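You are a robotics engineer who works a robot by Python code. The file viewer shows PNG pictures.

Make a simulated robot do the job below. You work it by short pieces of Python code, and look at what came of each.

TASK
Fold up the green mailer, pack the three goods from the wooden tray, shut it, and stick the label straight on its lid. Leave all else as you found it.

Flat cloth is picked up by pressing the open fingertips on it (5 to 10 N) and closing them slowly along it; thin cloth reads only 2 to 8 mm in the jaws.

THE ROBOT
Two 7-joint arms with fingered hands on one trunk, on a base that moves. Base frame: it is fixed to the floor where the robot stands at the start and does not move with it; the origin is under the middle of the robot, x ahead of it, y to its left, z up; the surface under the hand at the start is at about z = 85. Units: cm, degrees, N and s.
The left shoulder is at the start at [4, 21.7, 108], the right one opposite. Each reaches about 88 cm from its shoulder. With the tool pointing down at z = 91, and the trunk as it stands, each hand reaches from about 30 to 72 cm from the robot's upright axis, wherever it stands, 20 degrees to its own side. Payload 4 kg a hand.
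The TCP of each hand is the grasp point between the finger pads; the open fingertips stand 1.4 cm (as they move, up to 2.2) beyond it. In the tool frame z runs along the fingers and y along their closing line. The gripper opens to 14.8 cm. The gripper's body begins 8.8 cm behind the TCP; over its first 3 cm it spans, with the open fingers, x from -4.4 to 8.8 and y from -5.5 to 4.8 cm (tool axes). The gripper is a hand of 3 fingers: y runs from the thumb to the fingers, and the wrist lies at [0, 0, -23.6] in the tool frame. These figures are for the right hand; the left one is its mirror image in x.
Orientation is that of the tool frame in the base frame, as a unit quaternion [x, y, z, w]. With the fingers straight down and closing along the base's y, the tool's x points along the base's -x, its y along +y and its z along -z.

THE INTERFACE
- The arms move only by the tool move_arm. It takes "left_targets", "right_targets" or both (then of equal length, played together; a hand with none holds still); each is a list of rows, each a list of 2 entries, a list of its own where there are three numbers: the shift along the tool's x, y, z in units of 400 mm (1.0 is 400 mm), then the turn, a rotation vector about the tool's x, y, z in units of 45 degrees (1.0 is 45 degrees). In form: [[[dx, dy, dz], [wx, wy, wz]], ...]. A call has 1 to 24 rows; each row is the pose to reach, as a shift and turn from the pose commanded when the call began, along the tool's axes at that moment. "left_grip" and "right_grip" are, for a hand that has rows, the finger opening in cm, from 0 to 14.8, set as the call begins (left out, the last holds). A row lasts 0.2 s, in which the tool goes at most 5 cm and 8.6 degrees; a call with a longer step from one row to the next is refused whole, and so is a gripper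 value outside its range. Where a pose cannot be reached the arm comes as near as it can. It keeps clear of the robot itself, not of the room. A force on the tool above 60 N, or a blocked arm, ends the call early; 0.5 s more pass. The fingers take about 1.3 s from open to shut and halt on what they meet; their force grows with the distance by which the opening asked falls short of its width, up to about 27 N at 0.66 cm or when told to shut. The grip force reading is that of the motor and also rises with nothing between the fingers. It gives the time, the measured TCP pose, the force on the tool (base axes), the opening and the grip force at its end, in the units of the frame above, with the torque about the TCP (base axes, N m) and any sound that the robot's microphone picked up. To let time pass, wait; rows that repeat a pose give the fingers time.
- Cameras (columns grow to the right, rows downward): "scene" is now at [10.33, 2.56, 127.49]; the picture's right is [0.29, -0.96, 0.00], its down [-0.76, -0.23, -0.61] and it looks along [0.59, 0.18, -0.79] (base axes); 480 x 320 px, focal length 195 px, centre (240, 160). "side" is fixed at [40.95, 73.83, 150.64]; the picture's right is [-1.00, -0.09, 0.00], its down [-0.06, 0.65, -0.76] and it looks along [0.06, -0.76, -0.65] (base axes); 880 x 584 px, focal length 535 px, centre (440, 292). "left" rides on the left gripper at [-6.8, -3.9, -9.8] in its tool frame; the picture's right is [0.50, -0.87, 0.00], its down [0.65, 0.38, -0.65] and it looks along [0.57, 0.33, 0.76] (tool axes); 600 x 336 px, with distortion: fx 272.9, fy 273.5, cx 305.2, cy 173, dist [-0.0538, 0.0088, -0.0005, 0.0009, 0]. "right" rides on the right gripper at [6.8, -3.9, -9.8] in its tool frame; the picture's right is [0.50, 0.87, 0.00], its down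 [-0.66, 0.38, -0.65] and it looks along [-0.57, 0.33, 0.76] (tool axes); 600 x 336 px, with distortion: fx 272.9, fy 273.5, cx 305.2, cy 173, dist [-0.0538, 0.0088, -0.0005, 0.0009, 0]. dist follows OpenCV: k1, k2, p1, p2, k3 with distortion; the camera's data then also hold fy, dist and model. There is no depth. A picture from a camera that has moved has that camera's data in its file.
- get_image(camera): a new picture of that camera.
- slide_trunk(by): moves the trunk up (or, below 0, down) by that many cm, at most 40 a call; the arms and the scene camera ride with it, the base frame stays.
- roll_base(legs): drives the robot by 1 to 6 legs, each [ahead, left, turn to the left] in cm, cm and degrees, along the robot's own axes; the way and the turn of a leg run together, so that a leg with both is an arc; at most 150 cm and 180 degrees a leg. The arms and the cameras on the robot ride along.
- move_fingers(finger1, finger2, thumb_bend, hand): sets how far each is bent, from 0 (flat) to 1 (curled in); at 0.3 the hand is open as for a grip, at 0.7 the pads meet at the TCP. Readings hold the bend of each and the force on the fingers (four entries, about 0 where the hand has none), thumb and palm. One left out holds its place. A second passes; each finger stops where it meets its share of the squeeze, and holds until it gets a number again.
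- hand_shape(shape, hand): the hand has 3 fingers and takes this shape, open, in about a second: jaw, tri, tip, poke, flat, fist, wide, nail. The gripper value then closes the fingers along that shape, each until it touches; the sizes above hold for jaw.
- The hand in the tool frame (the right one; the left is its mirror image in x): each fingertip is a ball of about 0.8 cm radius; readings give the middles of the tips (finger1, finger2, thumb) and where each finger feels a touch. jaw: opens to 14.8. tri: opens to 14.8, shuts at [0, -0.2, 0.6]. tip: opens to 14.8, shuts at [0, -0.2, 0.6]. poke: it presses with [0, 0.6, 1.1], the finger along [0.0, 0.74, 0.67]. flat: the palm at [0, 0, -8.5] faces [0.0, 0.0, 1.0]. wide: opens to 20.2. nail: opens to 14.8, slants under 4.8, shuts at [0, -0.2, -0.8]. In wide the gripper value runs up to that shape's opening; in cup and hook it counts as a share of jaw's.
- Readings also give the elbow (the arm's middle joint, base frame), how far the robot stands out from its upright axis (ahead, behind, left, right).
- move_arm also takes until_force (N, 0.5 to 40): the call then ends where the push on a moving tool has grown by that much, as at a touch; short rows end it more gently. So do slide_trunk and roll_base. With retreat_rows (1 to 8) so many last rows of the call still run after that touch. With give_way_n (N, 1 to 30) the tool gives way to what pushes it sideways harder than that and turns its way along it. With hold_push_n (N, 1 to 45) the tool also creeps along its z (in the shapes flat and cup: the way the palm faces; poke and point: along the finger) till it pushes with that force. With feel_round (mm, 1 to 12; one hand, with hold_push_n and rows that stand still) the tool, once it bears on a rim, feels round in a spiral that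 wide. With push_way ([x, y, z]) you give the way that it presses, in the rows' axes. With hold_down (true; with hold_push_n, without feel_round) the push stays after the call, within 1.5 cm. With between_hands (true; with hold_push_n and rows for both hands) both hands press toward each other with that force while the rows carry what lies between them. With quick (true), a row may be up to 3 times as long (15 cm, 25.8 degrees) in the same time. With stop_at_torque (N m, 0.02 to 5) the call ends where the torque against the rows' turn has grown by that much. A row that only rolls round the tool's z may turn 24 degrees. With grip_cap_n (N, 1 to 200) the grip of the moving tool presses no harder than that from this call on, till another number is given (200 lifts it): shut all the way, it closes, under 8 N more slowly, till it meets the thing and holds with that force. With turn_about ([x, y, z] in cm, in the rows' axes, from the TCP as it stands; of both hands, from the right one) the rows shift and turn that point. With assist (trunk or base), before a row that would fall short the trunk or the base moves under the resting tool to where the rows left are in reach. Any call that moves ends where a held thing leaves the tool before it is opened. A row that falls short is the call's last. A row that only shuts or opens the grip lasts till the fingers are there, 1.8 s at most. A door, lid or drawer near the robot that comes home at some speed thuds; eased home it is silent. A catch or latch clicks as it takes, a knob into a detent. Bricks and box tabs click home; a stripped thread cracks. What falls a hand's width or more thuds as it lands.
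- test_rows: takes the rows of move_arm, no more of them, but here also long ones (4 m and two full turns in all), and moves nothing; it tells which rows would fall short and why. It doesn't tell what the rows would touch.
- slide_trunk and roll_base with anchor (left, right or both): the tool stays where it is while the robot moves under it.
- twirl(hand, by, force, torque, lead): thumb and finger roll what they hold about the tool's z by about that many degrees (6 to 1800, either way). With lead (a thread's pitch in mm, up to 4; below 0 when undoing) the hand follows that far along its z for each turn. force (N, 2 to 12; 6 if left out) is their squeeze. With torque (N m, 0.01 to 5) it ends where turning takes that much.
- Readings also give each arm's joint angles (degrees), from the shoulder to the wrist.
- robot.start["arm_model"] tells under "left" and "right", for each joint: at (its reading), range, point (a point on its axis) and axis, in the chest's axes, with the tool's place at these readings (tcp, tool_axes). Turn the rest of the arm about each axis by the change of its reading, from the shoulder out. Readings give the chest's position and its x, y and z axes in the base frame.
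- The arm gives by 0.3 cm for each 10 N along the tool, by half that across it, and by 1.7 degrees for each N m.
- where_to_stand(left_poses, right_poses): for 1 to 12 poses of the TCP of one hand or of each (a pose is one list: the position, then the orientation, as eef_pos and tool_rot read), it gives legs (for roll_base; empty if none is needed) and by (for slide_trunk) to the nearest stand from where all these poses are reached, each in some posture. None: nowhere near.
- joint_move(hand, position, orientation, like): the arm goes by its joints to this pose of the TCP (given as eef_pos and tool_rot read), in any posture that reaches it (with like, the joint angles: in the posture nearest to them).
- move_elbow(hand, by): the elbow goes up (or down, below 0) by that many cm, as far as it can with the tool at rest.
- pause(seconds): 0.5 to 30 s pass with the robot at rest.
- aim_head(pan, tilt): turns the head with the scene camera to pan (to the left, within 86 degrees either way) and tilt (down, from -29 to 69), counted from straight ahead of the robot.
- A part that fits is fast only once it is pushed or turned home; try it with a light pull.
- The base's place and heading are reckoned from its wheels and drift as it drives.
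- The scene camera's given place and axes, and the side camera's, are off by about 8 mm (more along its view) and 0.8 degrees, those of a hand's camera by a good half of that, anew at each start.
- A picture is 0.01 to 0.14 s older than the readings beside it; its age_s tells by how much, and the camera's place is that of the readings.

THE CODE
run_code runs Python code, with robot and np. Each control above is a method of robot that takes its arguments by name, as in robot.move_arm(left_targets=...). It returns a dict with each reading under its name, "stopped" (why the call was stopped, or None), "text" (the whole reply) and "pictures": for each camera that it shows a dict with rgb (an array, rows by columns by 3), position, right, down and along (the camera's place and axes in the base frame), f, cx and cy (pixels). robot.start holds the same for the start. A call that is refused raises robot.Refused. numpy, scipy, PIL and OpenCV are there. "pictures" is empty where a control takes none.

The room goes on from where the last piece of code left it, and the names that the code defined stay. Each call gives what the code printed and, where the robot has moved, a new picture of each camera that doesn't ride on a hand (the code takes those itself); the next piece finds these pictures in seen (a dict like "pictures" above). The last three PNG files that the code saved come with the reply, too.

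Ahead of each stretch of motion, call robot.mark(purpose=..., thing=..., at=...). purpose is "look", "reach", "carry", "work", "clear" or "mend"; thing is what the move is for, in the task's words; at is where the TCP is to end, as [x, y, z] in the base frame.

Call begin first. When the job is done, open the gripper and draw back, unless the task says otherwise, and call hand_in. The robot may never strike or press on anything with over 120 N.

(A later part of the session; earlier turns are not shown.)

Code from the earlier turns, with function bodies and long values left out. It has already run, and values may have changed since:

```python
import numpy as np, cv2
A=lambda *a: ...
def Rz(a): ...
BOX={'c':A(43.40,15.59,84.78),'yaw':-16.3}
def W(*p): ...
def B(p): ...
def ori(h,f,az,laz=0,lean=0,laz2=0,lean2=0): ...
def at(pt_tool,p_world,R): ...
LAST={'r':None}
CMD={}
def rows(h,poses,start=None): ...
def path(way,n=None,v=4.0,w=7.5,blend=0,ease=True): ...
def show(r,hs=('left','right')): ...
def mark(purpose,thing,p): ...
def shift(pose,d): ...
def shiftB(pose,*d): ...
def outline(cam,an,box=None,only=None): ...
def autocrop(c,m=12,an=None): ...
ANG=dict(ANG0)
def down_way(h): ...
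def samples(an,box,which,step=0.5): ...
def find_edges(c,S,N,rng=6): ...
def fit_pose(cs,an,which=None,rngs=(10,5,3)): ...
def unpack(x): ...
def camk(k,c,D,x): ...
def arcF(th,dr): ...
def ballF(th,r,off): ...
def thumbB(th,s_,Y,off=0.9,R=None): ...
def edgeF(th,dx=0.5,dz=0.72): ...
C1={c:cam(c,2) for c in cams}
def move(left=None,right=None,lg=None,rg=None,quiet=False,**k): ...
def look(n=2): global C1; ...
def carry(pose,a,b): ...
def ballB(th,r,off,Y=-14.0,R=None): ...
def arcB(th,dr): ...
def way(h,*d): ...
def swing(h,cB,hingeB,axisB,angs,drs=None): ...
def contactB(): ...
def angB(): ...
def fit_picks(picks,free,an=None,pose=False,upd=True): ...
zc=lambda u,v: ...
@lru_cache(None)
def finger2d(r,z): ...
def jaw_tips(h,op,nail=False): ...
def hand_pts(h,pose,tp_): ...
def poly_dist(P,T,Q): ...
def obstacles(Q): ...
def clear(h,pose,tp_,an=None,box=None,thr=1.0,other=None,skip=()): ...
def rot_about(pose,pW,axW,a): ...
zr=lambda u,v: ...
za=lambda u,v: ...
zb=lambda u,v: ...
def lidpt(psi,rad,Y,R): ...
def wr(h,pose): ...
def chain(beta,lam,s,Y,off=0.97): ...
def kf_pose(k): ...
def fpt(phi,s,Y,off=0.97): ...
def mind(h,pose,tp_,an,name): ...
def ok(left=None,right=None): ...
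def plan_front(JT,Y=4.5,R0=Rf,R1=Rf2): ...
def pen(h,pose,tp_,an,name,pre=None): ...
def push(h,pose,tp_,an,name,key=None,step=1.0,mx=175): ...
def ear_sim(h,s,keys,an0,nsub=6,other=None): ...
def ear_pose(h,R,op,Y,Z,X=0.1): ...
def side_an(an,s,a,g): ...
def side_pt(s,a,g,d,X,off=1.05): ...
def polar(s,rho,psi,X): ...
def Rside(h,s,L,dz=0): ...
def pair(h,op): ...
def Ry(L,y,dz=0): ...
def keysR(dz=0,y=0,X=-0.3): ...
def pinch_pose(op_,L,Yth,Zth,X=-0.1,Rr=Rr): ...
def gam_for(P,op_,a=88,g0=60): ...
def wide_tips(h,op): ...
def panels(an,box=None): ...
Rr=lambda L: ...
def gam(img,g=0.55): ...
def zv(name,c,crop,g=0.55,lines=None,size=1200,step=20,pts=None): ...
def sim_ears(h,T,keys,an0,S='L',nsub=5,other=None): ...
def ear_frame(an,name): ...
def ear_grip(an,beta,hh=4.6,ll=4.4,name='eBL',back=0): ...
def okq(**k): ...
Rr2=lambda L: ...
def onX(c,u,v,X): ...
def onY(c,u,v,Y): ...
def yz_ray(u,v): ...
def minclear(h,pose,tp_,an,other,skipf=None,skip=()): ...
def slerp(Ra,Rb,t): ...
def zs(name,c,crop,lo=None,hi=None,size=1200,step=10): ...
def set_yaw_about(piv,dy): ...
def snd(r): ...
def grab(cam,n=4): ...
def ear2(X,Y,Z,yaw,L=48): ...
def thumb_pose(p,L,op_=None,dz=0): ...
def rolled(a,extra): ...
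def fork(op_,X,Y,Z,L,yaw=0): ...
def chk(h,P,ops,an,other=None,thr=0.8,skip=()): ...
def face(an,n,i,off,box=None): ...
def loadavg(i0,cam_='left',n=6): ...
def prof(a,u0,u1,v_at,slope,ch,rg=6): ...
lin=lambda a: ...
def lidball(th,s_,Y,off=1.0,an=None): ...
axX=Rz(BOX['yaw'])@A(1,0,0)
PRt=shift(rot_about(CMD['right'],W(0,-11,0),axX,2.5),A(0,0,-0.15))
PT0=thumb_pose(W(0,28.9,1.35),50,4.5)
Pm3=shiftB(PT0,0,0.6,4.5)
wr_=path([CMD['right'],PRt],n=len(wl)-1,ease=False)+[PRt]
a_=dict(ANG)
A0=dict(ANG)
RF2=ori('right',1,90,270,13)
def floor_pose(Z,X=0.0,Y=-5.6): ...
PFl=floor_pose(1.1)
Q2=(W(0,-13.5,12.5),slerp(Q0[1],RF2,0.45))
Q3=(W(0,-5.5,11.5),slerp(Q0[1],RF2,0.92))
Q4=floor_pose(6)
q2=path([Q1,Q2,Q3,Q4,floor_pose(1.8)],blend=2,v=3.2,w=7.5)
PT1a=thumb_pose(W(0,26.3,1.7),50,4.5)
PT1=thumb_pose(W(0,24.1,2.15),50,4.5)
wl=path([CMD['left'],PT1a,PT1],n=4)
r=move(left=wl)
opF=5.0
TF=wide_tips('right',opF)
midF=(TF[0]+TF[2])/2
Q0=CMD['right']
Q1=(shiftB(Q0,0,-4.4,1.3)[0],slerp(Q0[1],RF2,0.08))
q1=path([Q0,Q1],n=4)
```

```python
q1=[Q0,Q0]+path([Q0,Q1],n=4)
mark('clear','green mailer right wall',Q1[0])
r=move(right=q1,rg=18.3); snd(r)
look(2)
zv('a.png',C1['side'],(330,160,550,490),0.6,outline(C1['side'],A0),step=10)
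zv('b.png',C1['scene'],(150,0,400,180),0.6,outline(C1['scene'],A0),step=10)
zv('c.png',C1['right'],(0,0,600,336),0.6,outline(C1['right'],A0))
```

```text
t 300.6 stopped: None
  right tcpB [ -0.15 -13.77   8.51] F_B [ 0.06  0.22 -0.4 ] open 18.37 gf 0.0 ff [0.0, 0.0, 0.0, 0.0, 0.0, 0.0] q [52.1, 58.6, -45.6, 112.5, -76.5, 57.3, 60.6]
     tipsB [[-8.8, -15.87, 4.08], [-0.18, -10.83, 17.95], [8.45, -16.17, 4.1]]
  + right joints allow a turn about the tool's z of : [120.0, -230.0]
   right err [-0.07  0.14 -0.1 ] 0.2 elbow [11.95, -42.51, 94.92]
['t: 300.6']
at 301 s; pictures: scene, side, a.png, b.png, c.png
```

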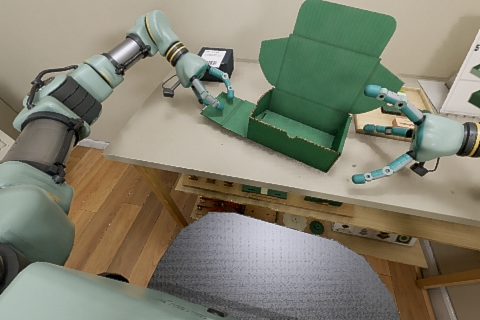

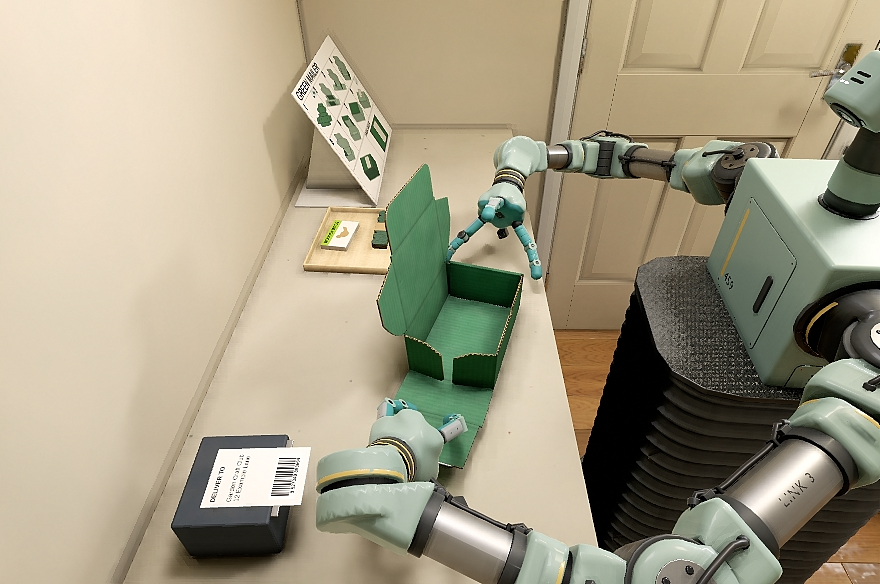

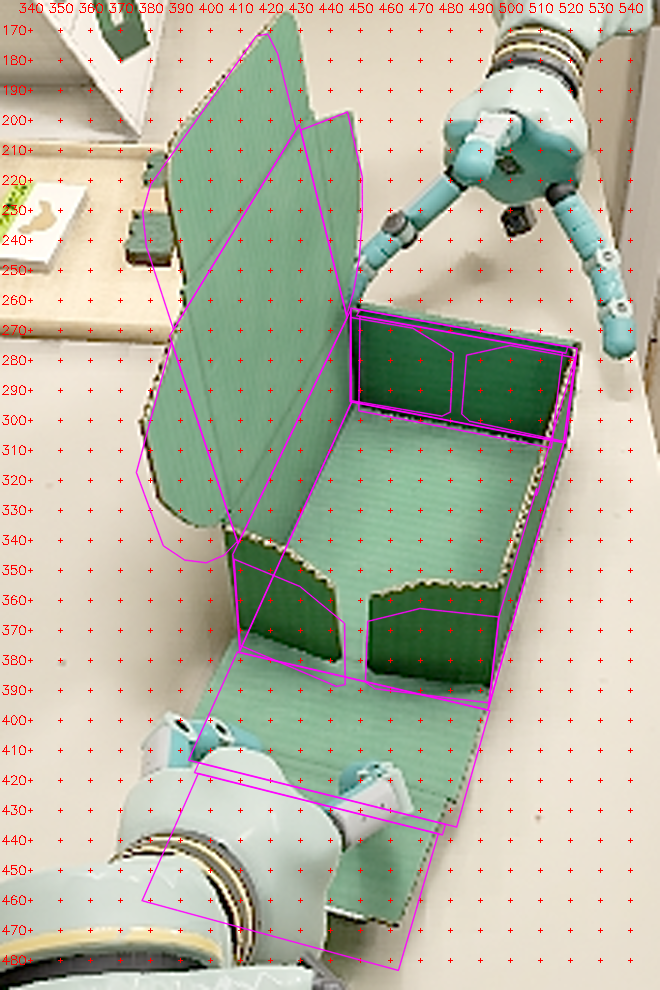

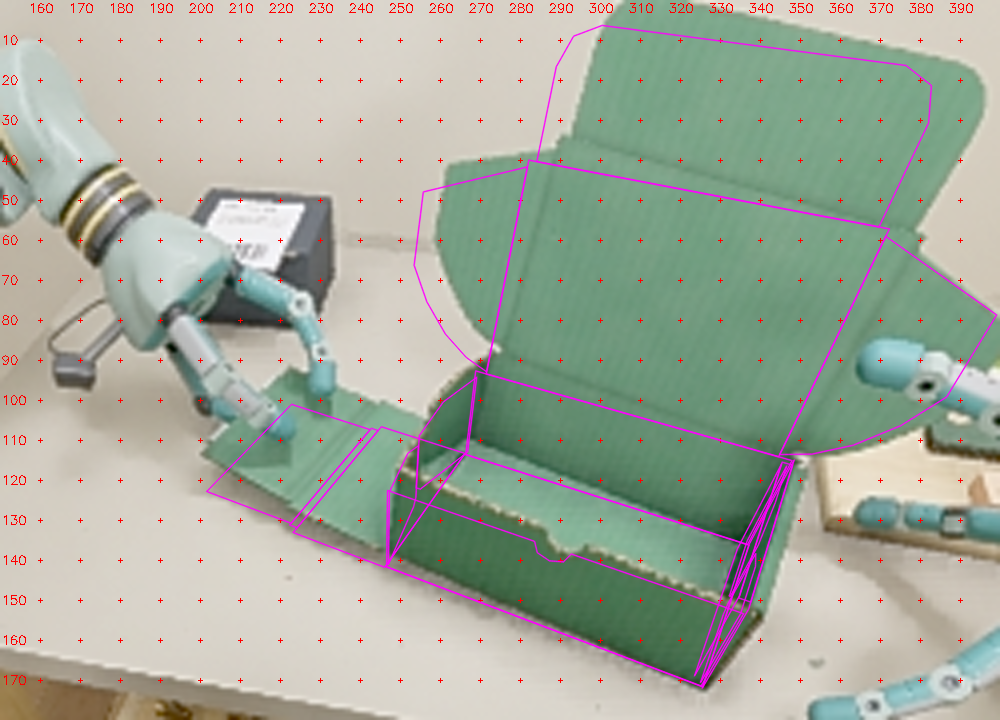

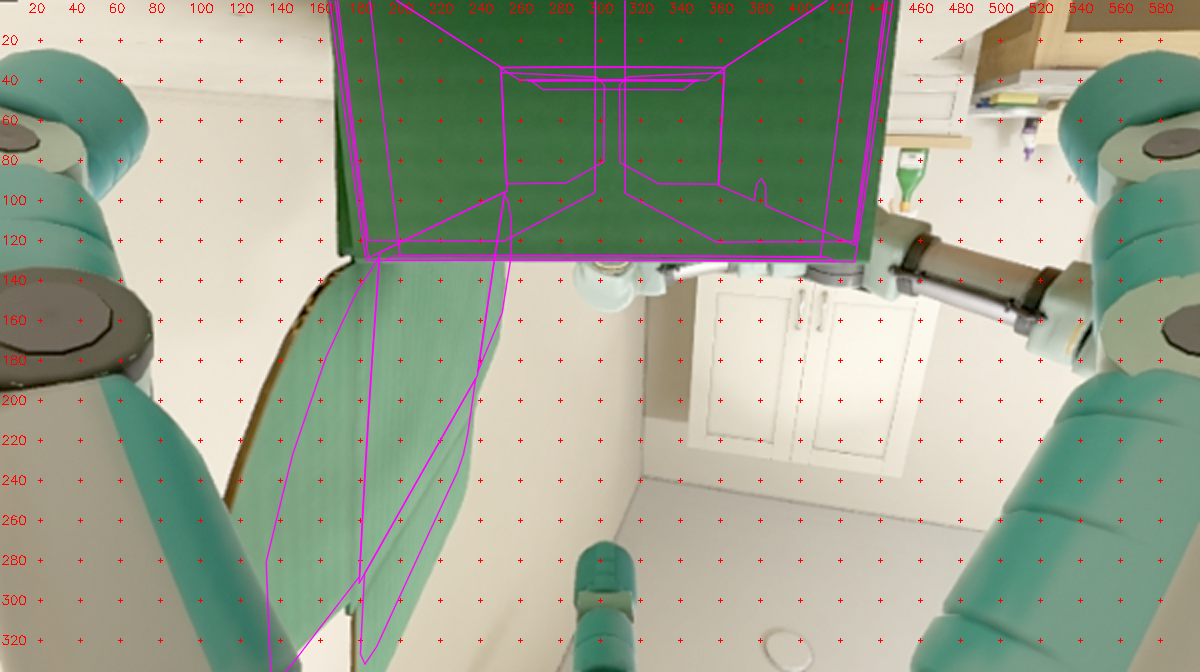

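```python
ANG.update(Bk=86.5,lid=-8.5,roll=4.3); A0=dict(ANG); A0['roll']=0
Q2=(W(0,-13.3,13.0),slerp(Q0[1],RF2,0.5)); Q3=(W(0,-5.3,11.8),slerp(Q0[1],RF2,0.94)); Q4=floor_pose(6,Y=-5.4)
q2=path([CMD['right'],Q2,Q3,Q4,floor_pose(1.9,Y=-5.4)],blend=2,v=3.2,w=7.0)
chk('right',q2,[max(opF,18.3-2.0*(i+1)) for i in range(len(q2))],ANG,thr=1.0)
print(ok(right=q2))
mark('reach','green mailer floor',floor_pose(0.5,Y=-5.4)[0])
r=move(right=q2,rg=opF); snd(r)
if not r['stopped']:
    r=move(right=path([CMD['right'],floor_pose(0.3,Y=-5.4)],n=5,ease=False),until_force=10); snd(r); show(r,('left',))
look(3)
zv('a.png',C1['side'],(330,160,550,490),0.6,outline(C1['side'],A0),step=10)
zv('b.png',C1['scene'],(150,0,400,180),0.6,outline(C1['scene'],A0),step=10)
zv('c.png',C1['right'],(0,0,600,336),0.6,outline(C1['right'],A0))
```

```text
0 [ -0.1 -13.8   9.2] 16.3 wr 41.9 
1 [ -0.  -13.7  10.3] 14.3 wr 41.7 
2 [ -0.  -13.5  11.4] 12.3 wr 41.9 
3 [ -0.  -13.3  12.4] 10.3 wr 42.3 
4 [ -0.  -12.3  12.8] 8.3 wr 42.9 
5 [ -0.  -10.4  12.6] 6.3 wr 43.8 
6 [-0.  -8.5 12.3] 5.0 wr 45.0 
7 [ 0.  -6.6 12. ] 5.0 wr 46.5 
8 [ 0.  -4.9 10.2] 5.0 wr 47.7 
9 [ 0.  -4.1  7.4] 5.0 wr 47.8 
10 [ 0.  -3.9  4.5] 5.0 wr 47.6 f0_mid/F 0.9
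11 [-0.  -3.9  2.9] 5.0 wr 47.4 f0_tip/base 0.3 f2_tip/base 0.3 f0_dist/base 0.6 f2_dist/base 0.6 f0_mid/F 0.7
OK
t 303.5 stopped: None
  right tcpB [ 0.02 -3.67  2.92] F_B [ 0.04 -0.2  -0.2 ] open 4.93 gf 0.0 ff [0.1, 0.1, 0.0, 0.1, 0.0, 0.1] q [92.6, 25.5, -84.0, 99.3, -116.8, 100.2, 84.8]
     tipsB [[-2.69, -5.02, 1.9], [0.06, -0.4, 3.07], [2.91, -5.18, 1.97]]
  + right joints allow a turn about the tool's z of : [110.0, -260.0]
   right err [0.02 0.26 0.06] 0.3 elbow [28.41, -25.53, 107.84]
['t: 303.5']
t 305.2 stopped: stopped in row 5 (right hand): the force on the tool changed by as much as was asked; the commanded pose now lies on the row's line, as far along as the tool got
  right tcpB [ 0.15 -3.82  2.31] F_B [-0.63  0.07  2.7 ] open 4.94 gf 0.1 ff [2.1, 0.1, 0.0, 0.0, 0.8, 0.0] q [92.2, 25.4, -84.6, 99.4, -117.5, 99.9, 85.0]
     tipsB [[-2.65, -5.25, 1.4], [0.19, -0.56, 2.44], [3.04, -5.34, 1.39]]
  + left_touch : [None, None, [-0.03, -2.32, 0.28]]
  + right_touch : [[3.05, 1.23, 1.49], None, [0.48, -3.58, 1.52]]
  + right joints allow a turn about the tool's z of : [110.0, -260.0]
  + stopped in row 5 (right hand) : the force on the tool changed by as much as was asked; the commanded pose now lies on the row's line, as far along as the tool got
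   right err [0.15 0.1  1.05] 0.5 elbow [28.51, -25.36, 107.51]
['t: 305.2', "stopped in row 5 (right hand): the force on the tool changed by as much as was asked; the commanded pose now lies on the row's line, as far along as the tool got"]
t 305.2 stopped: stopped in row 5 (right hand): the force on the tool changed by as much as was asked; the commanded pose now lies on the row's line, as far along as the tool got
  left tcpB [-0.1  22.5   4.77] F_B [-0.55 -0.32 -0.3 ] open 4.46 gf 0.0 ff [0.0, 0.0, 0.1, 0.0, 0.6, 0.0] q [77.0, 43.7, -64.1, 64.3, -93.4, 114.0, 63.8]
     tipsB [[-2.7, 21.08, 5.54], [2.51, 21.07, 5.51], [-0.09, 24.01, 1.95]]
  + left_touch : [None, None, [-0.03, -2.32, 0.28]]
  + right_touch : [[3.05, 1.23, 1.49], None, [0.48, -3.58, 1.52]]
  + right joints allow a turn about the tool's z of : [110.0, -260.0]
  + stopped in row 5 (right hand) : the force on the tool changed by as much as was asked; the commanded pose now lies on the row's line, as far along as the tool got
at 305 s; pictures: scene, side, a.png, b.png, c.png
```

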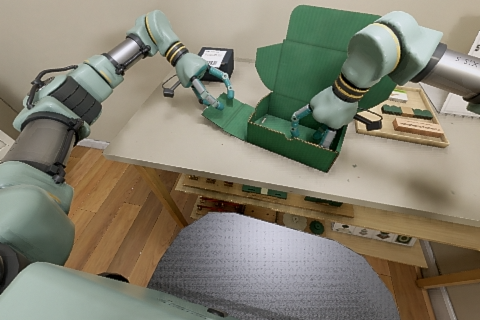

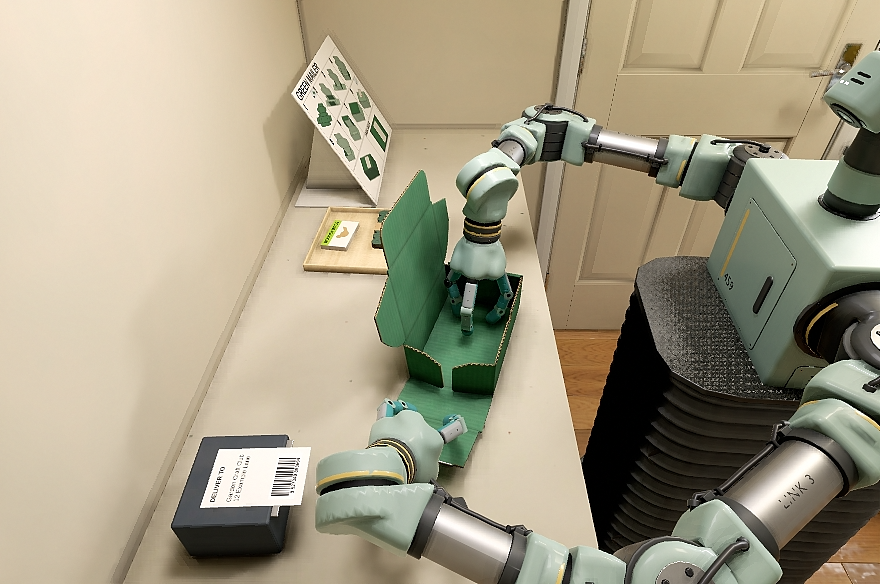

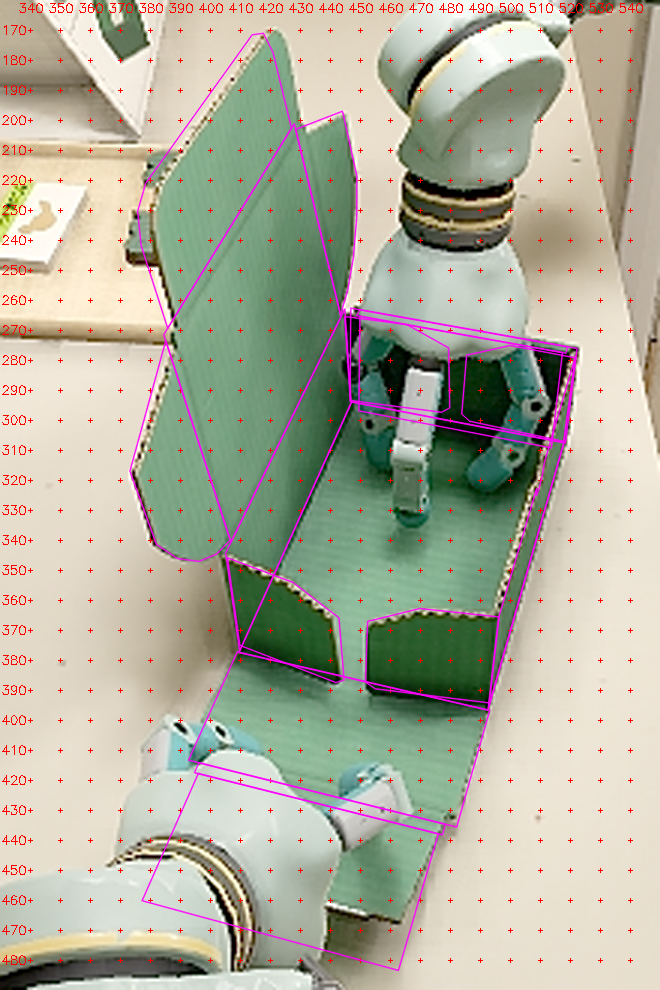

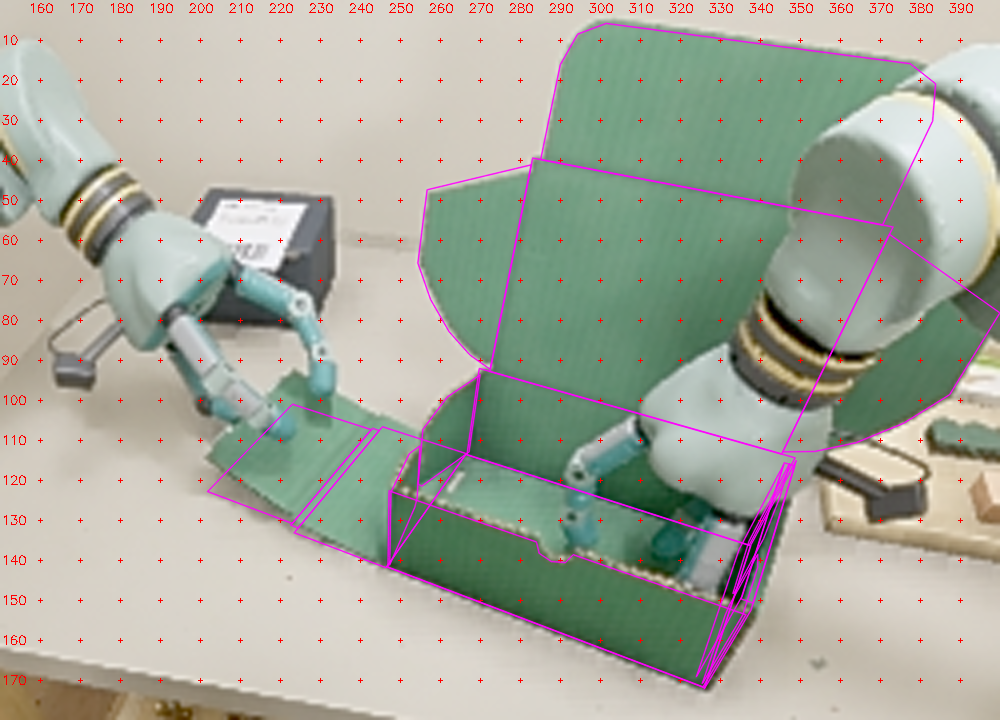

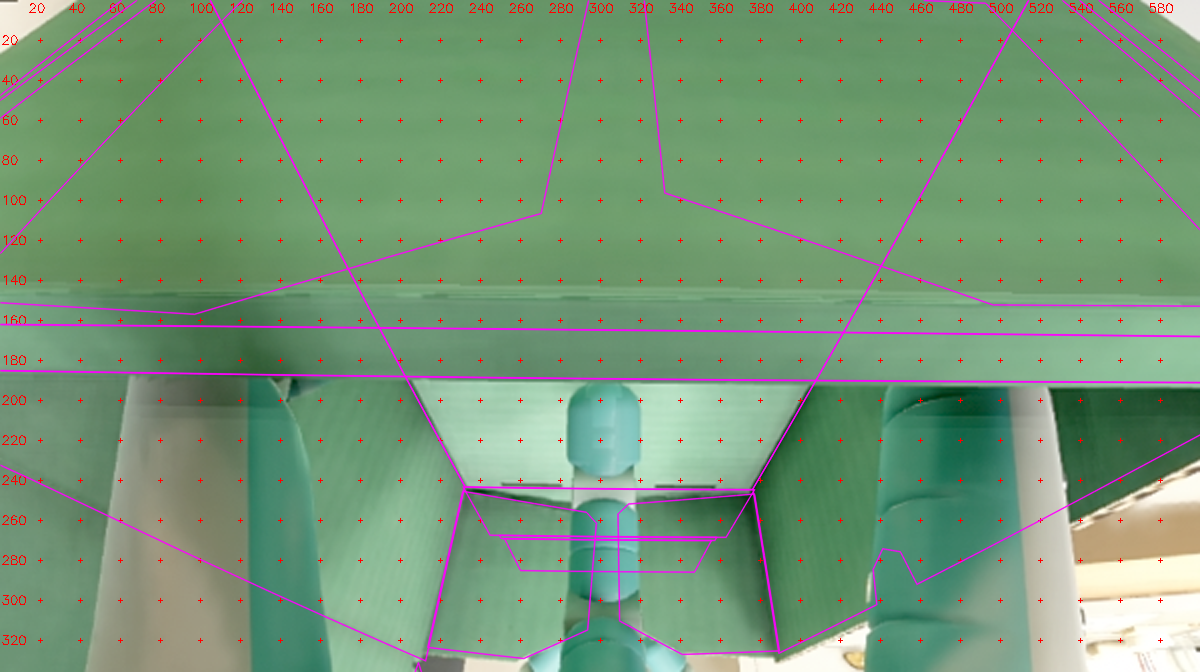

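```python
ANG.update(roll=0); A0=dict(ANG)
op=4.5; Tl=wide_tips('left',op)
PFh=shift(CMD['right'],A(0,0,-0.55))
othR=hand_pts('right',PFh,LAST['r']['right_fingertips'])
keys=[]
for psi,rho,L,a,g in ((20,13.4,51,22,5),(35,13.4,53,36,8),(50,13.35,55,49,12),(65,13.3,57.5,63,16),(78,13.1,60,74,20)):
    keys.append((thumb_pose(polar(1,rho,psi,0),L,op),side_an(A0,1,a,g)))
for a,g,d_,L in ((84,28,5.4,61),(90,42,5.4,62)):
    keys.append((thumb_pose(side_pt(1,a,g,d_,0),L,op),side_an(A0,1,a,g)))
keys.append((thumb_pose(side_pt(1,91,35,2.7,0),63,op),side_an(A0,1,91,35)))
PP=at(pair('left',op),side_pt(1,91,44,5.9,0),Rside('left',1,41)); keys.append((PP,side_an(A0,1,91,44)))
for P,a in keys:
    print(a['oL'],a['sL']*2,'tcp',B(P[0]).round(1),'thumb',B(P[0]+P[1]@Tl[2]).round(1),'pair',B(P[0]+P[1]@pair('left',op)).round(1),round(wr('left',P),1),clear('left',P,Tl,a,thr=1.0,other=othR))
print(robot.test_rows(left_targets=rows('left',[k[0] for k in keys]))['text'])
```

```text
22 5.0 tcp [ 0.  21.9  7.5] thumb [-0.  23.3  4.7] pair [-0.  20.5  8.3] 58.5 f2_tip/iL 0.1 f2_dist/iL 0.3
36 8.0 tcp [ 0.  20.4 10.6] thumb [-0.  21.7  7.8] pair [-0.  19.  11.5] 58.1 f2_tip/iL 0.1 f2_dist/iL 0.5
49 12.0 tcp [-0.  18.1 13.2] thumb [ 0.  19.3 10.4] pair [-0.  16.7 14.1] 57.4 f2_tip/iL 0.0 f2_dist/iL 0.5
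63 16.0 tcp [-0.  15.2 15.1] thumb [ 0.  16.4 12.2] pair [ 0.  13.9 16.1] 56.5 f2_tip/iL 0.1 f2_dist/iL 0.7
74 20.0 tcp [-0.  12.5 15.9] thumb [-0.  13.5 13. ] pair [-0.  11.2 16.9] 55.6 f2_tip/iL 0.0 f2_dist/iL 0.5
84 28.0 tcp [-0.   9.4 16.5] thumb [-0.  10.4 13.5] pair [-0.   8.2 17.6] 54.6 f2_tip/iL 0.1 f2_dist/iL 0.5
90 42.0 tcp [-0.   6.8 15.8] thumb [-0.   7.7 12.9] pair [-0.   5.5 16.9] 53.7 f2_tip/iL 0.1 f2_dist/iL 0.3
91 35.0 tcp [ 0.   8.8 14. ] thumb [ 0.   9.7 11. ] pair [ 0.   7.6 15. ] 54.2 f2_tip/iL 0.1 f2_dist/iL 0.4 f0_tip/iL 0.8 f1_tip/iL 0.8
91 44.0 tcp [ 0.   8.5 12.5] thumb [ 0.  10.4 10.1] pair [ 0.   7.  13.1] 53.2 f0_tip/iL 0.1 f1_tip/iL 0.1 f2_tip/iL 0.4 f0_dist/iL 0.4 f1_dist/iL 0.4 f2_dist/iL 0.8 f2_tip/sL 0.9
every row is in reach
left fingertips at the last pose, as now bent (base frame): [[40.5, 16.5, 98.1], [45.6, 15.4, 98.1], [43.8, 19.3, 95.1]]
at 305 s; pictures: scene, side
```

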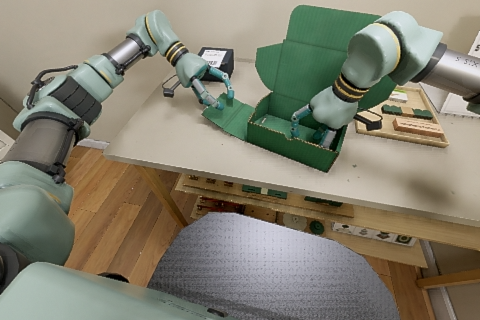

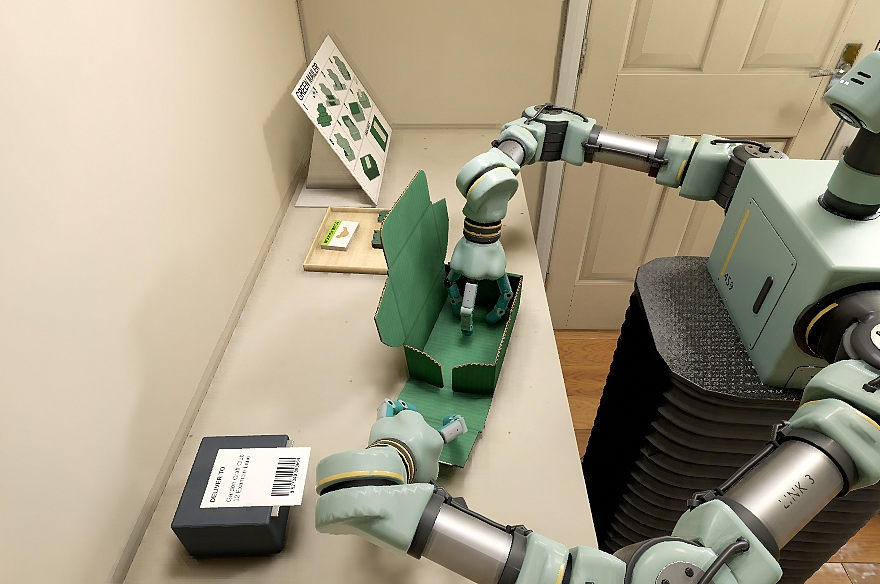

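```python
wl=[CMD['left']]+path([CMD['left']]+[k[0] for k in keys[:7]],blend=0.6,v=2.1,w=6)
wr_=path([CMD['right'],PFh],n=2,ease=False); wr_=wr_+[PFh]*(len(wl)-2)
print(len(wl))
mark('work','green mailer left side wall',wl[-1][0])
r=move(left=wl,right=wr_); snd(r)
if not r['stopped']: CMD['right']=PFh
look(3)
a_=side_an(A0,1,90,42)
zv('a.png',C1['side'],(330,160,550,490),0.6,outline(C1['side'],a_),step=10)
zv('b.png',C1['scene'],(190,0,400,180),0.6,outline(C1['scene'],a_),step=10)
zv('c.png',C1['left'],(0,0,600,336),0.6,outline(C1['left'],a_,only=['oL','sL','iL','F','Bk','eFL','eBL']))
```

```text
13
t 308.4 stopped: None
  left tcpB [ 0.15  6.95 15.97] F_B [1.45 1.33 1.2 ] open 4.56 gf 0.1 ff [0.1, 0.0, 0.0, 0.0, 2.0, 0.1] q [76.6, 34.5, -51.9, 81.2, -85.3, 98.7, 96.4]
     tipsB [[-2.45, 5.7, 16.98], [2.76, 5.71, 17.0], [0.24, 7.93, 13.08]]
  right tcpB [ 0.15 -3.81  2.3 ] F_B [ 2.06 -0.07 10.5 ] open 4.97 gf 0.0 ff [7.4, 0.0, 0.0, 0.1, 3.4, 0.0] q [92.1, 25.3, -84.6, 99.1, -117.4, 100.0, 84.9]
     tipsB [[-2.64, -5.23, 1.39], [0.2, -0.54, 2.43], [3.05, -5.34, 1.37]]
  + left_touch : [None, None, [-0.19, -3.2, 1.36]]
  + right_touch : [[2.95, 1.19, 1.52], None, [0.5, -3.64, 1.55]]
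  + left joints allow a turn about the tool's z of : [260.0, -80.0]
  + right joints allow a turn about the tool's z of : [110.0, -260.0]
   left err [0.15 0.16 0.13] 0.4 elbow [25.59, 49.64, 100.47]
   right err [0.01 0.01 0.54] 0.2 elbow [28.65, -25.04, 107.52]
['t: 308.4']
at 308 s; pictures: scene, side, a.png, b.png, c.png
```

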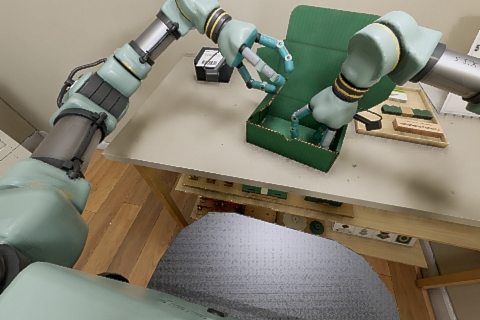

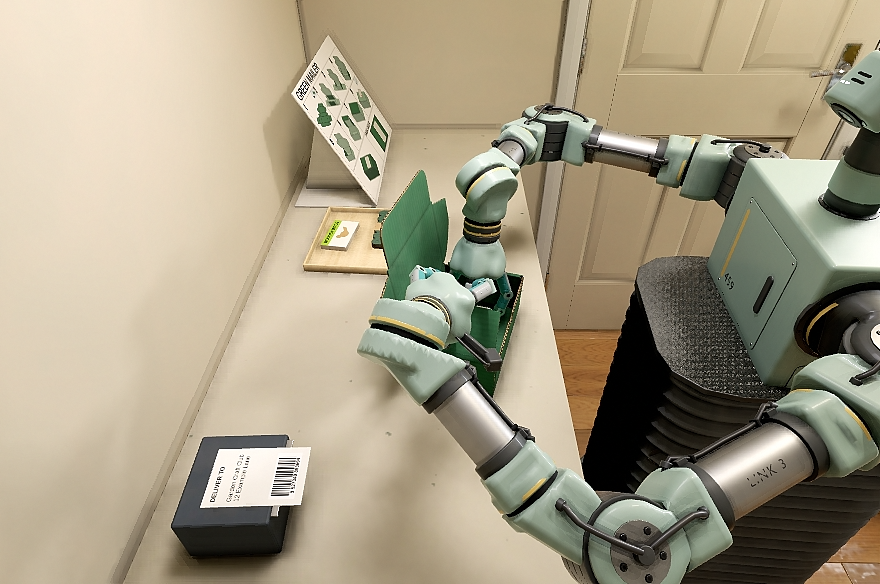

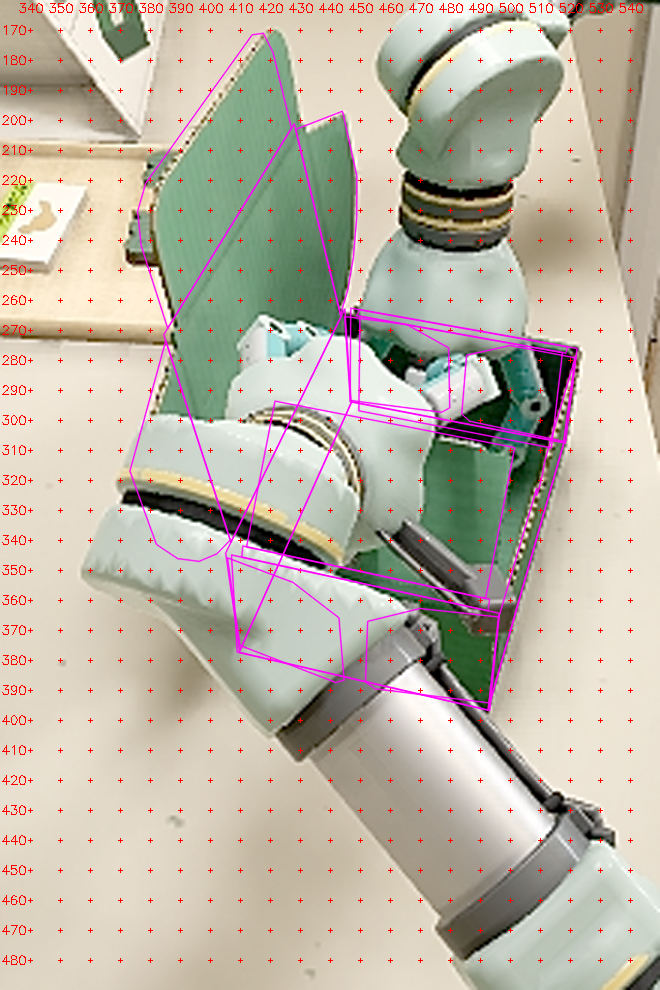

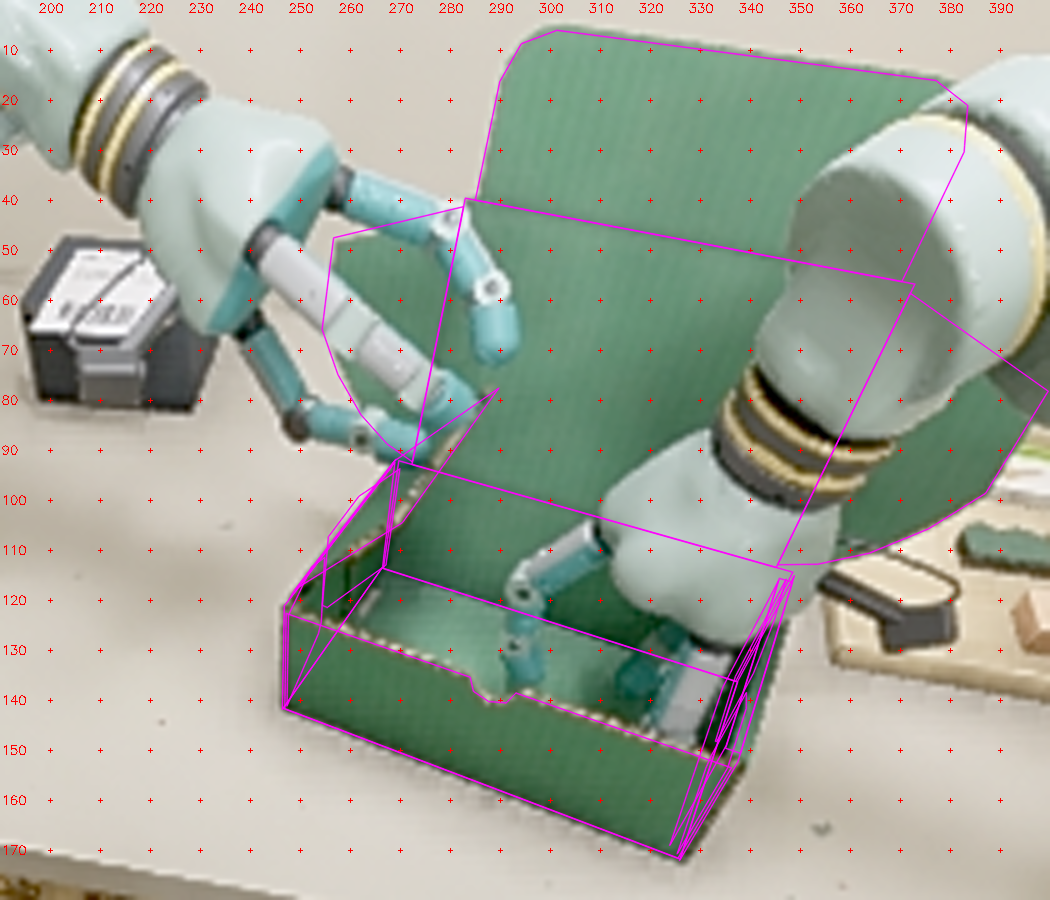

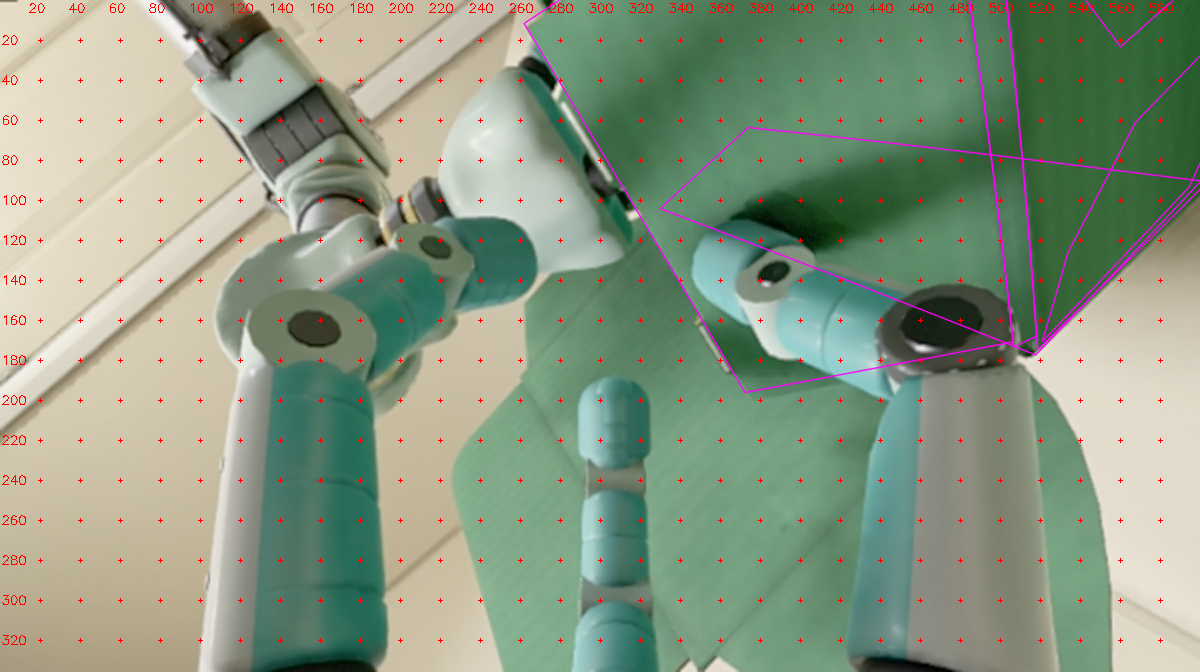

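```python
def pinchL(op_,L,Yth,Zth,X=0.0):
    return at(wide_tips('left',op_)[2],W(X,Yth,Zth),Rside('left',1,L))
def gamL(P,op_,a=90):
    pr=B(P[0]+P[1]@pair('left',op_)); best=None
    for g in np.arange(30,185,0.5):
        T=panels(side_an(A0,1,a,g))['iL'][1]; q=np.linalg.inv(T)@np.r_[W(pr),1]
        if abs(q[2]+0.83)<0.06 and 0<q[1]-18.72<9: best=(g,q[1]-18.72)
    return best
k2=[keys[7],keys[8]]
k3=[]
for g,d_,L in ((52,5.8,39),(64,5.7,36),(78,5.5,30),(90,5.3,25)):
    P=at(pair('left',8.5),side_pt(1,90,g,d_,0),Rside('left',1,L)); k3.append(P)
    print(g,'tcp',B(P[0]).round(1),'thumb',B(P[0]+P[1]@wide_tips('left',8.5)[2]).round(2),'pair',B(P[0]+P[1]@pair('left',8.5)).round(2),round(wr('left',P),1),clear('left',P,wide_tips('left',8.5),side_an(A0,1,90,g),thr=1.0,other=othR))
for op_,L,Z in ((8.5,20,4.9),(8.5,14,4.6),(7,22,4.3),(7,12,4.3),(5,8,3.9),(3.8,6,3.8),(2.3,1,3.8)):
    P=pinchL(op_,L,11.75,Z); g=gamL(P,op_)
    print(op_,L,'tcp',B(P[0]).round(1),'pair',B(P[0]+P[1]@pair('left',op_)).round(2),g,round(wr('left',P),1),clear('left',P,wide_tips('left',op_),side_an(A0,1,90,g[0] if g else 180),thr=1.0,other=othR))
```

```text
52 tcp [-0.   8.9 11.4] thumb [-0.   12.44  7.76] pair [-0.    6.55 12.53] 53.0 f1_tip/iL 0.1 f0_tip/iL 0.1 f1_dist/iL 0.5 f0_dist/iL 0.5 f2_tip/sL 0.7 f2_tip/oL 0.7 f2_tip/eBL 1.0
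64 tcp [-0.   8.2 10.5] thumb [-0.   11.89  7.09] pair [-0.    5.76 11.54] 52.6 f0_tip/iL 0.1 f1_tip/iL 0.1 f2_tip/oL 0.2 f2_tip/sL 0.3 f2_tip/eBL 0.4 f2_tip/eFL 0.5 f1_dist/iL 0.5 f0_dist/iL 0.5 f2_dist/eBL 0.6 f2_dist/oL 0.6 f2_dist/sL 0.7 f2_tip/iL 0.8 f2_dist/eFL 0.8
78 tcp [-0.   7.7  9.5] thumb [ 0.   11.76  6.44] pair [-0.    5.2  10.23] 52.2 f2_tip/eFL -0.1 f2_tip/eBL -0.0 f2_tip/oL 0.0 f1_tip/iL 0.1 f0_tip/iL 0.1 f2_dist/eBL 0.1 f2_dist/eFL 0.3 f2_dist/oL 0.5 f2_tip/sL 0.5 f1_dist/iL 0.5 f0_dist/iL 0.5 f2_dist/sL 0.7
90 tcp [0.  7.6 8.5] thumb [-0.   11.88  5.86] pair [0.   5.01 9.06] 51.9 f2_tip/eFL -0.4 f2_tip/eBL -0.1 f2_dist/eBL -0.0 f2_dist/eFL 0.0 f0_tip/iL 0.1 f1_tip/iL 0.1 f2_tip/oL 0.2 f0_dist/iL 0.5 f1_dist/iL 0.5 f2_dist/oL 0.6
8.5 20 tcp [0.  7.2 7.2] pair [0.   4.63 7.49] (np.float64(106.0), np.float64(5.531246648908095)) 51.6 f2_tip/eFL -0.4 f2_dist/eFL -0.2 f2_tip/eBL -0.2 f2_dist/eBL -0.1 f2_tip/oL 0.0 f0_tip/iL 0.1 f1_tip/iL 0.1 f2_dist/oL 0.4 f0_dist/iL 0.6 f1_dist/iL 0.6
8.5 14 tcp [0.  7.  6.4] pair [0.   4.4  6.43] (np.float64(114.5), np.float64(5.916603741934665)) 51.5 f2_tip/eFL -0.4 f2_dist/eFL -0.2 f2_tip/eBL -0.2 f2_dist/eBL -0.2 f2_tip/oL 0.0 f0_tip/iL 0.1 f1_tip/iL 0.1 f2_dist/oL 0.4 f0_dist/iL 0.5 f1_dist/iL 0.5 f0_dist/F 0.9 f2_mid/eBL 1.0
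7 22 tcp [-0.   8.   6.5] pair [0.   5.77 6.72] (np.float64(118.5), np.float64(4.469580634612036)) 51.6 f2_tip/eFL -0.4 f2_tip/eBL -0.2 f2_dist/eBL -0.2 f2_dist/eFL -0.1 f2_tip/oL 0.0 f0_tip/iL 0.1 f1_tip/iL 0.1 f2_dist/oL 0.5 f0_dist/iL 0.5 f1_dist/iL 0.5
7 12 tcp [0.  7.7 5.8] pair [0.   5.44 5.64] (np.float64(127.0), np.float64(5.127246783636366)) 51.4 f2_tip/eFL -0.4 f2_tip/eBL -0.2 f2_dist/eFL -0.2 f2_dist/eBL -0.2 f2_tip/oL 0.0 f1_tip/iL 0.1 f0_tip/iL 0.1 f2_dist/oL 0.4 f0_dist/iL 0.5 f1_dist/iL 0.5 f2_mid/eBL 0.9
5 8 tcp [0.  8.6 5. ] pair [0.   6.85 4.59] (np.float64(147.5), np.float64(4.441401517464698)) 51.3 f2_tip/eFL -0.4 f2_tip/eBL -0.2 f2_dist/eBL -0.2 f2_dist/eFL -0.2 f2_tip/oL 0.0 f0_tip/iL 0.1 f1_tip/iL 0.1 f2_dist/oL 0.4 f0_dist/iL 0.4 f1_dist/iL 0.4 f2_mid/eBL 1.0
3.8 6 tcp [0.  9.1 4.7] pair [-0.    7.72  4.22] (np.float64(160.0), np.float64(4.0774413071663105)) 51.3 f2_tip/eFL -0.5 f2_tip/eBL -0.2 f2_dist/eBL -0.2 f2_dist/eFL -0.2 f2_tip/oL 0.0 f0_tip/iL 0.1 f1_tip/iL 0.1 f0_dist/iL 0.4 f1_dist/iL 0.4 f2_dist/oL 0.4
2.3 1 tcp [0.  9.8 4.4] pair [-0.    8.83  3.85] (np.float64(177.0), np.float64(3.803341857359513)) 51.3 f2_tip/eFL -0.5 f2_tip/eBL -0.2 f2_dist/eBL -0.2 f2_dist/eFL -0.2 f2_tip/oL 0.0 f1_tip/iL 0.1 f0_tip/iL 0.1 f1_dist/iL 0.3 f0_dist/iL 0.3 f2_dist/oL 0.4 f2_tip/iL 0.8 f1_tip/oL 0.9 f0_tip/oL 0.9 f2_mid/eBL 1.0
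at 308 s; pictures: none, as the robot has not moved
```

```python
A0.update(eFL=90,eBL=90); ANG.update(A0)
wl=path([CMD['left'],k2[0][0],k2[1][0]],blend=0.5,v=1.6,w=6)
mark('work','green mailer left inner wall',pinchL(8.5,15,11.75,4.7)[0])
r=move(left=wl); snd(r)
look(1); zv('a.png',C1['scene'],(220,40,350,160),0.6,outline(C1['scene'],side_an(A0,1,90,44),only=['oL','iL']),step=10)
if not r['stopped'] and sum(r['left_finger forces'][:2])>0.6:
    wl=path([CMD['left']]+k3+[pinchL(8.5,20,11.75,5.1),pinchL(8.5,15,11.75,4.7)],blend=0.5,v=1.3,w=4.5)
    print(len(wl))
    r=move(left=wl,lg=8.5); snd(r); show(r,('right',))
    look(3)
    a_=side_an(A0,1,90,113)
    zv('b.png',C1['scene'],(220,40,350,160),0.6,outline(C1['scene'],a_,only=['oL','iL','F']),step=10)
    zv('c.png',C1['right'],(150,150,450,336),0.6,outline(C1['right'],a_,only=['oL','sL','iL']))
```

```text
t 310.4 stopped: None
  left tcpB [ 0.14  8.53 12.62] F_B [-0.45  1.13  0.5 ] open 4.73 gf 0.0 ff [0.2, 1.2, 0.0, 0.0, 0.0, 0.0] q [86.2, 34.3, -64.1, 82.6, -97.5, 105.7, 96.9]
     tipsB [[-2.53, 7.09, 13.17], [2.76, 7.06, 13.34], [0.12, 10.52, 10.13]]
  + left_touch : [None, [2.36, 1.97, 1.53], None]
  + right_touch : [[3.05, 1.15, 1.5], None, [0.5, -3.53, 1.45]]
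  + left joints allow a turn about the tool's z of : [260.0, -80.0]
   left err [0.14 0.03 0.11] 0.2 elbow [26.37, 49.07, 105.08]
['t: 310.4']
8
t 312.7 stopped: None
  left tcpB [0.02 7.18 6.87] F_B [-0.87  3.6   4.7 ] open 8.01 gf 0.7 ff [0.0, 2.3, 0.0, 0.0, 3.2, 0.0] q [94.1, 26.6, -79.6, 87.7, -113.5, 110.3, 105.4]
     tipsB [[-4.37, 4.58, 6.86], [4.09, 4.72, 6.85], [0.04, 11.58, 5.2]]
  + left_touch : [None, [4.23, 2.0, 1.48], [-0.03, -4.12, 0.7]]
  + right_touch : [[2.98, 1.2, 1.54], None, [0.56, -3.65, 1.48]]
  + left joints allow a turn about the tool's z of : [280.0, -90.0]
   left err [0.02 0.16 0.28] 0.6 elbow [28.04, 44.32, 109.07]
['t: 312.7']
t 312.7 stopped: None
  right tcpB [ 0.16 -3.84  2.28] F_B [ 1.94 -1.43 10.4 ] open 5.09 gf 0.1 ff [6.4, 0.1, 0.0, 0.0, 3.6, 0.1] q [92.1, 25.3, -84.6, 99.0, -117.5, 99.9, 85.0]
     tipsB [[-2.72, -5.24, 1.29], [0.22, -0.57, 2.4], [3.05, -5.38, 1.35]]
  + left_touch : [None, [4.23, 2.0, 1.48], [-0.03, -4.12, 0.7]]
  + right_touch : [[2.98, 1.2, 1.54], None, [0.56, -3.65, 1.48]]
  + left joints allow a turn about the tool's z of : [280.0, -90.0]
at 313 s; pictures: scene, side, a.png, b.png, c.png
```

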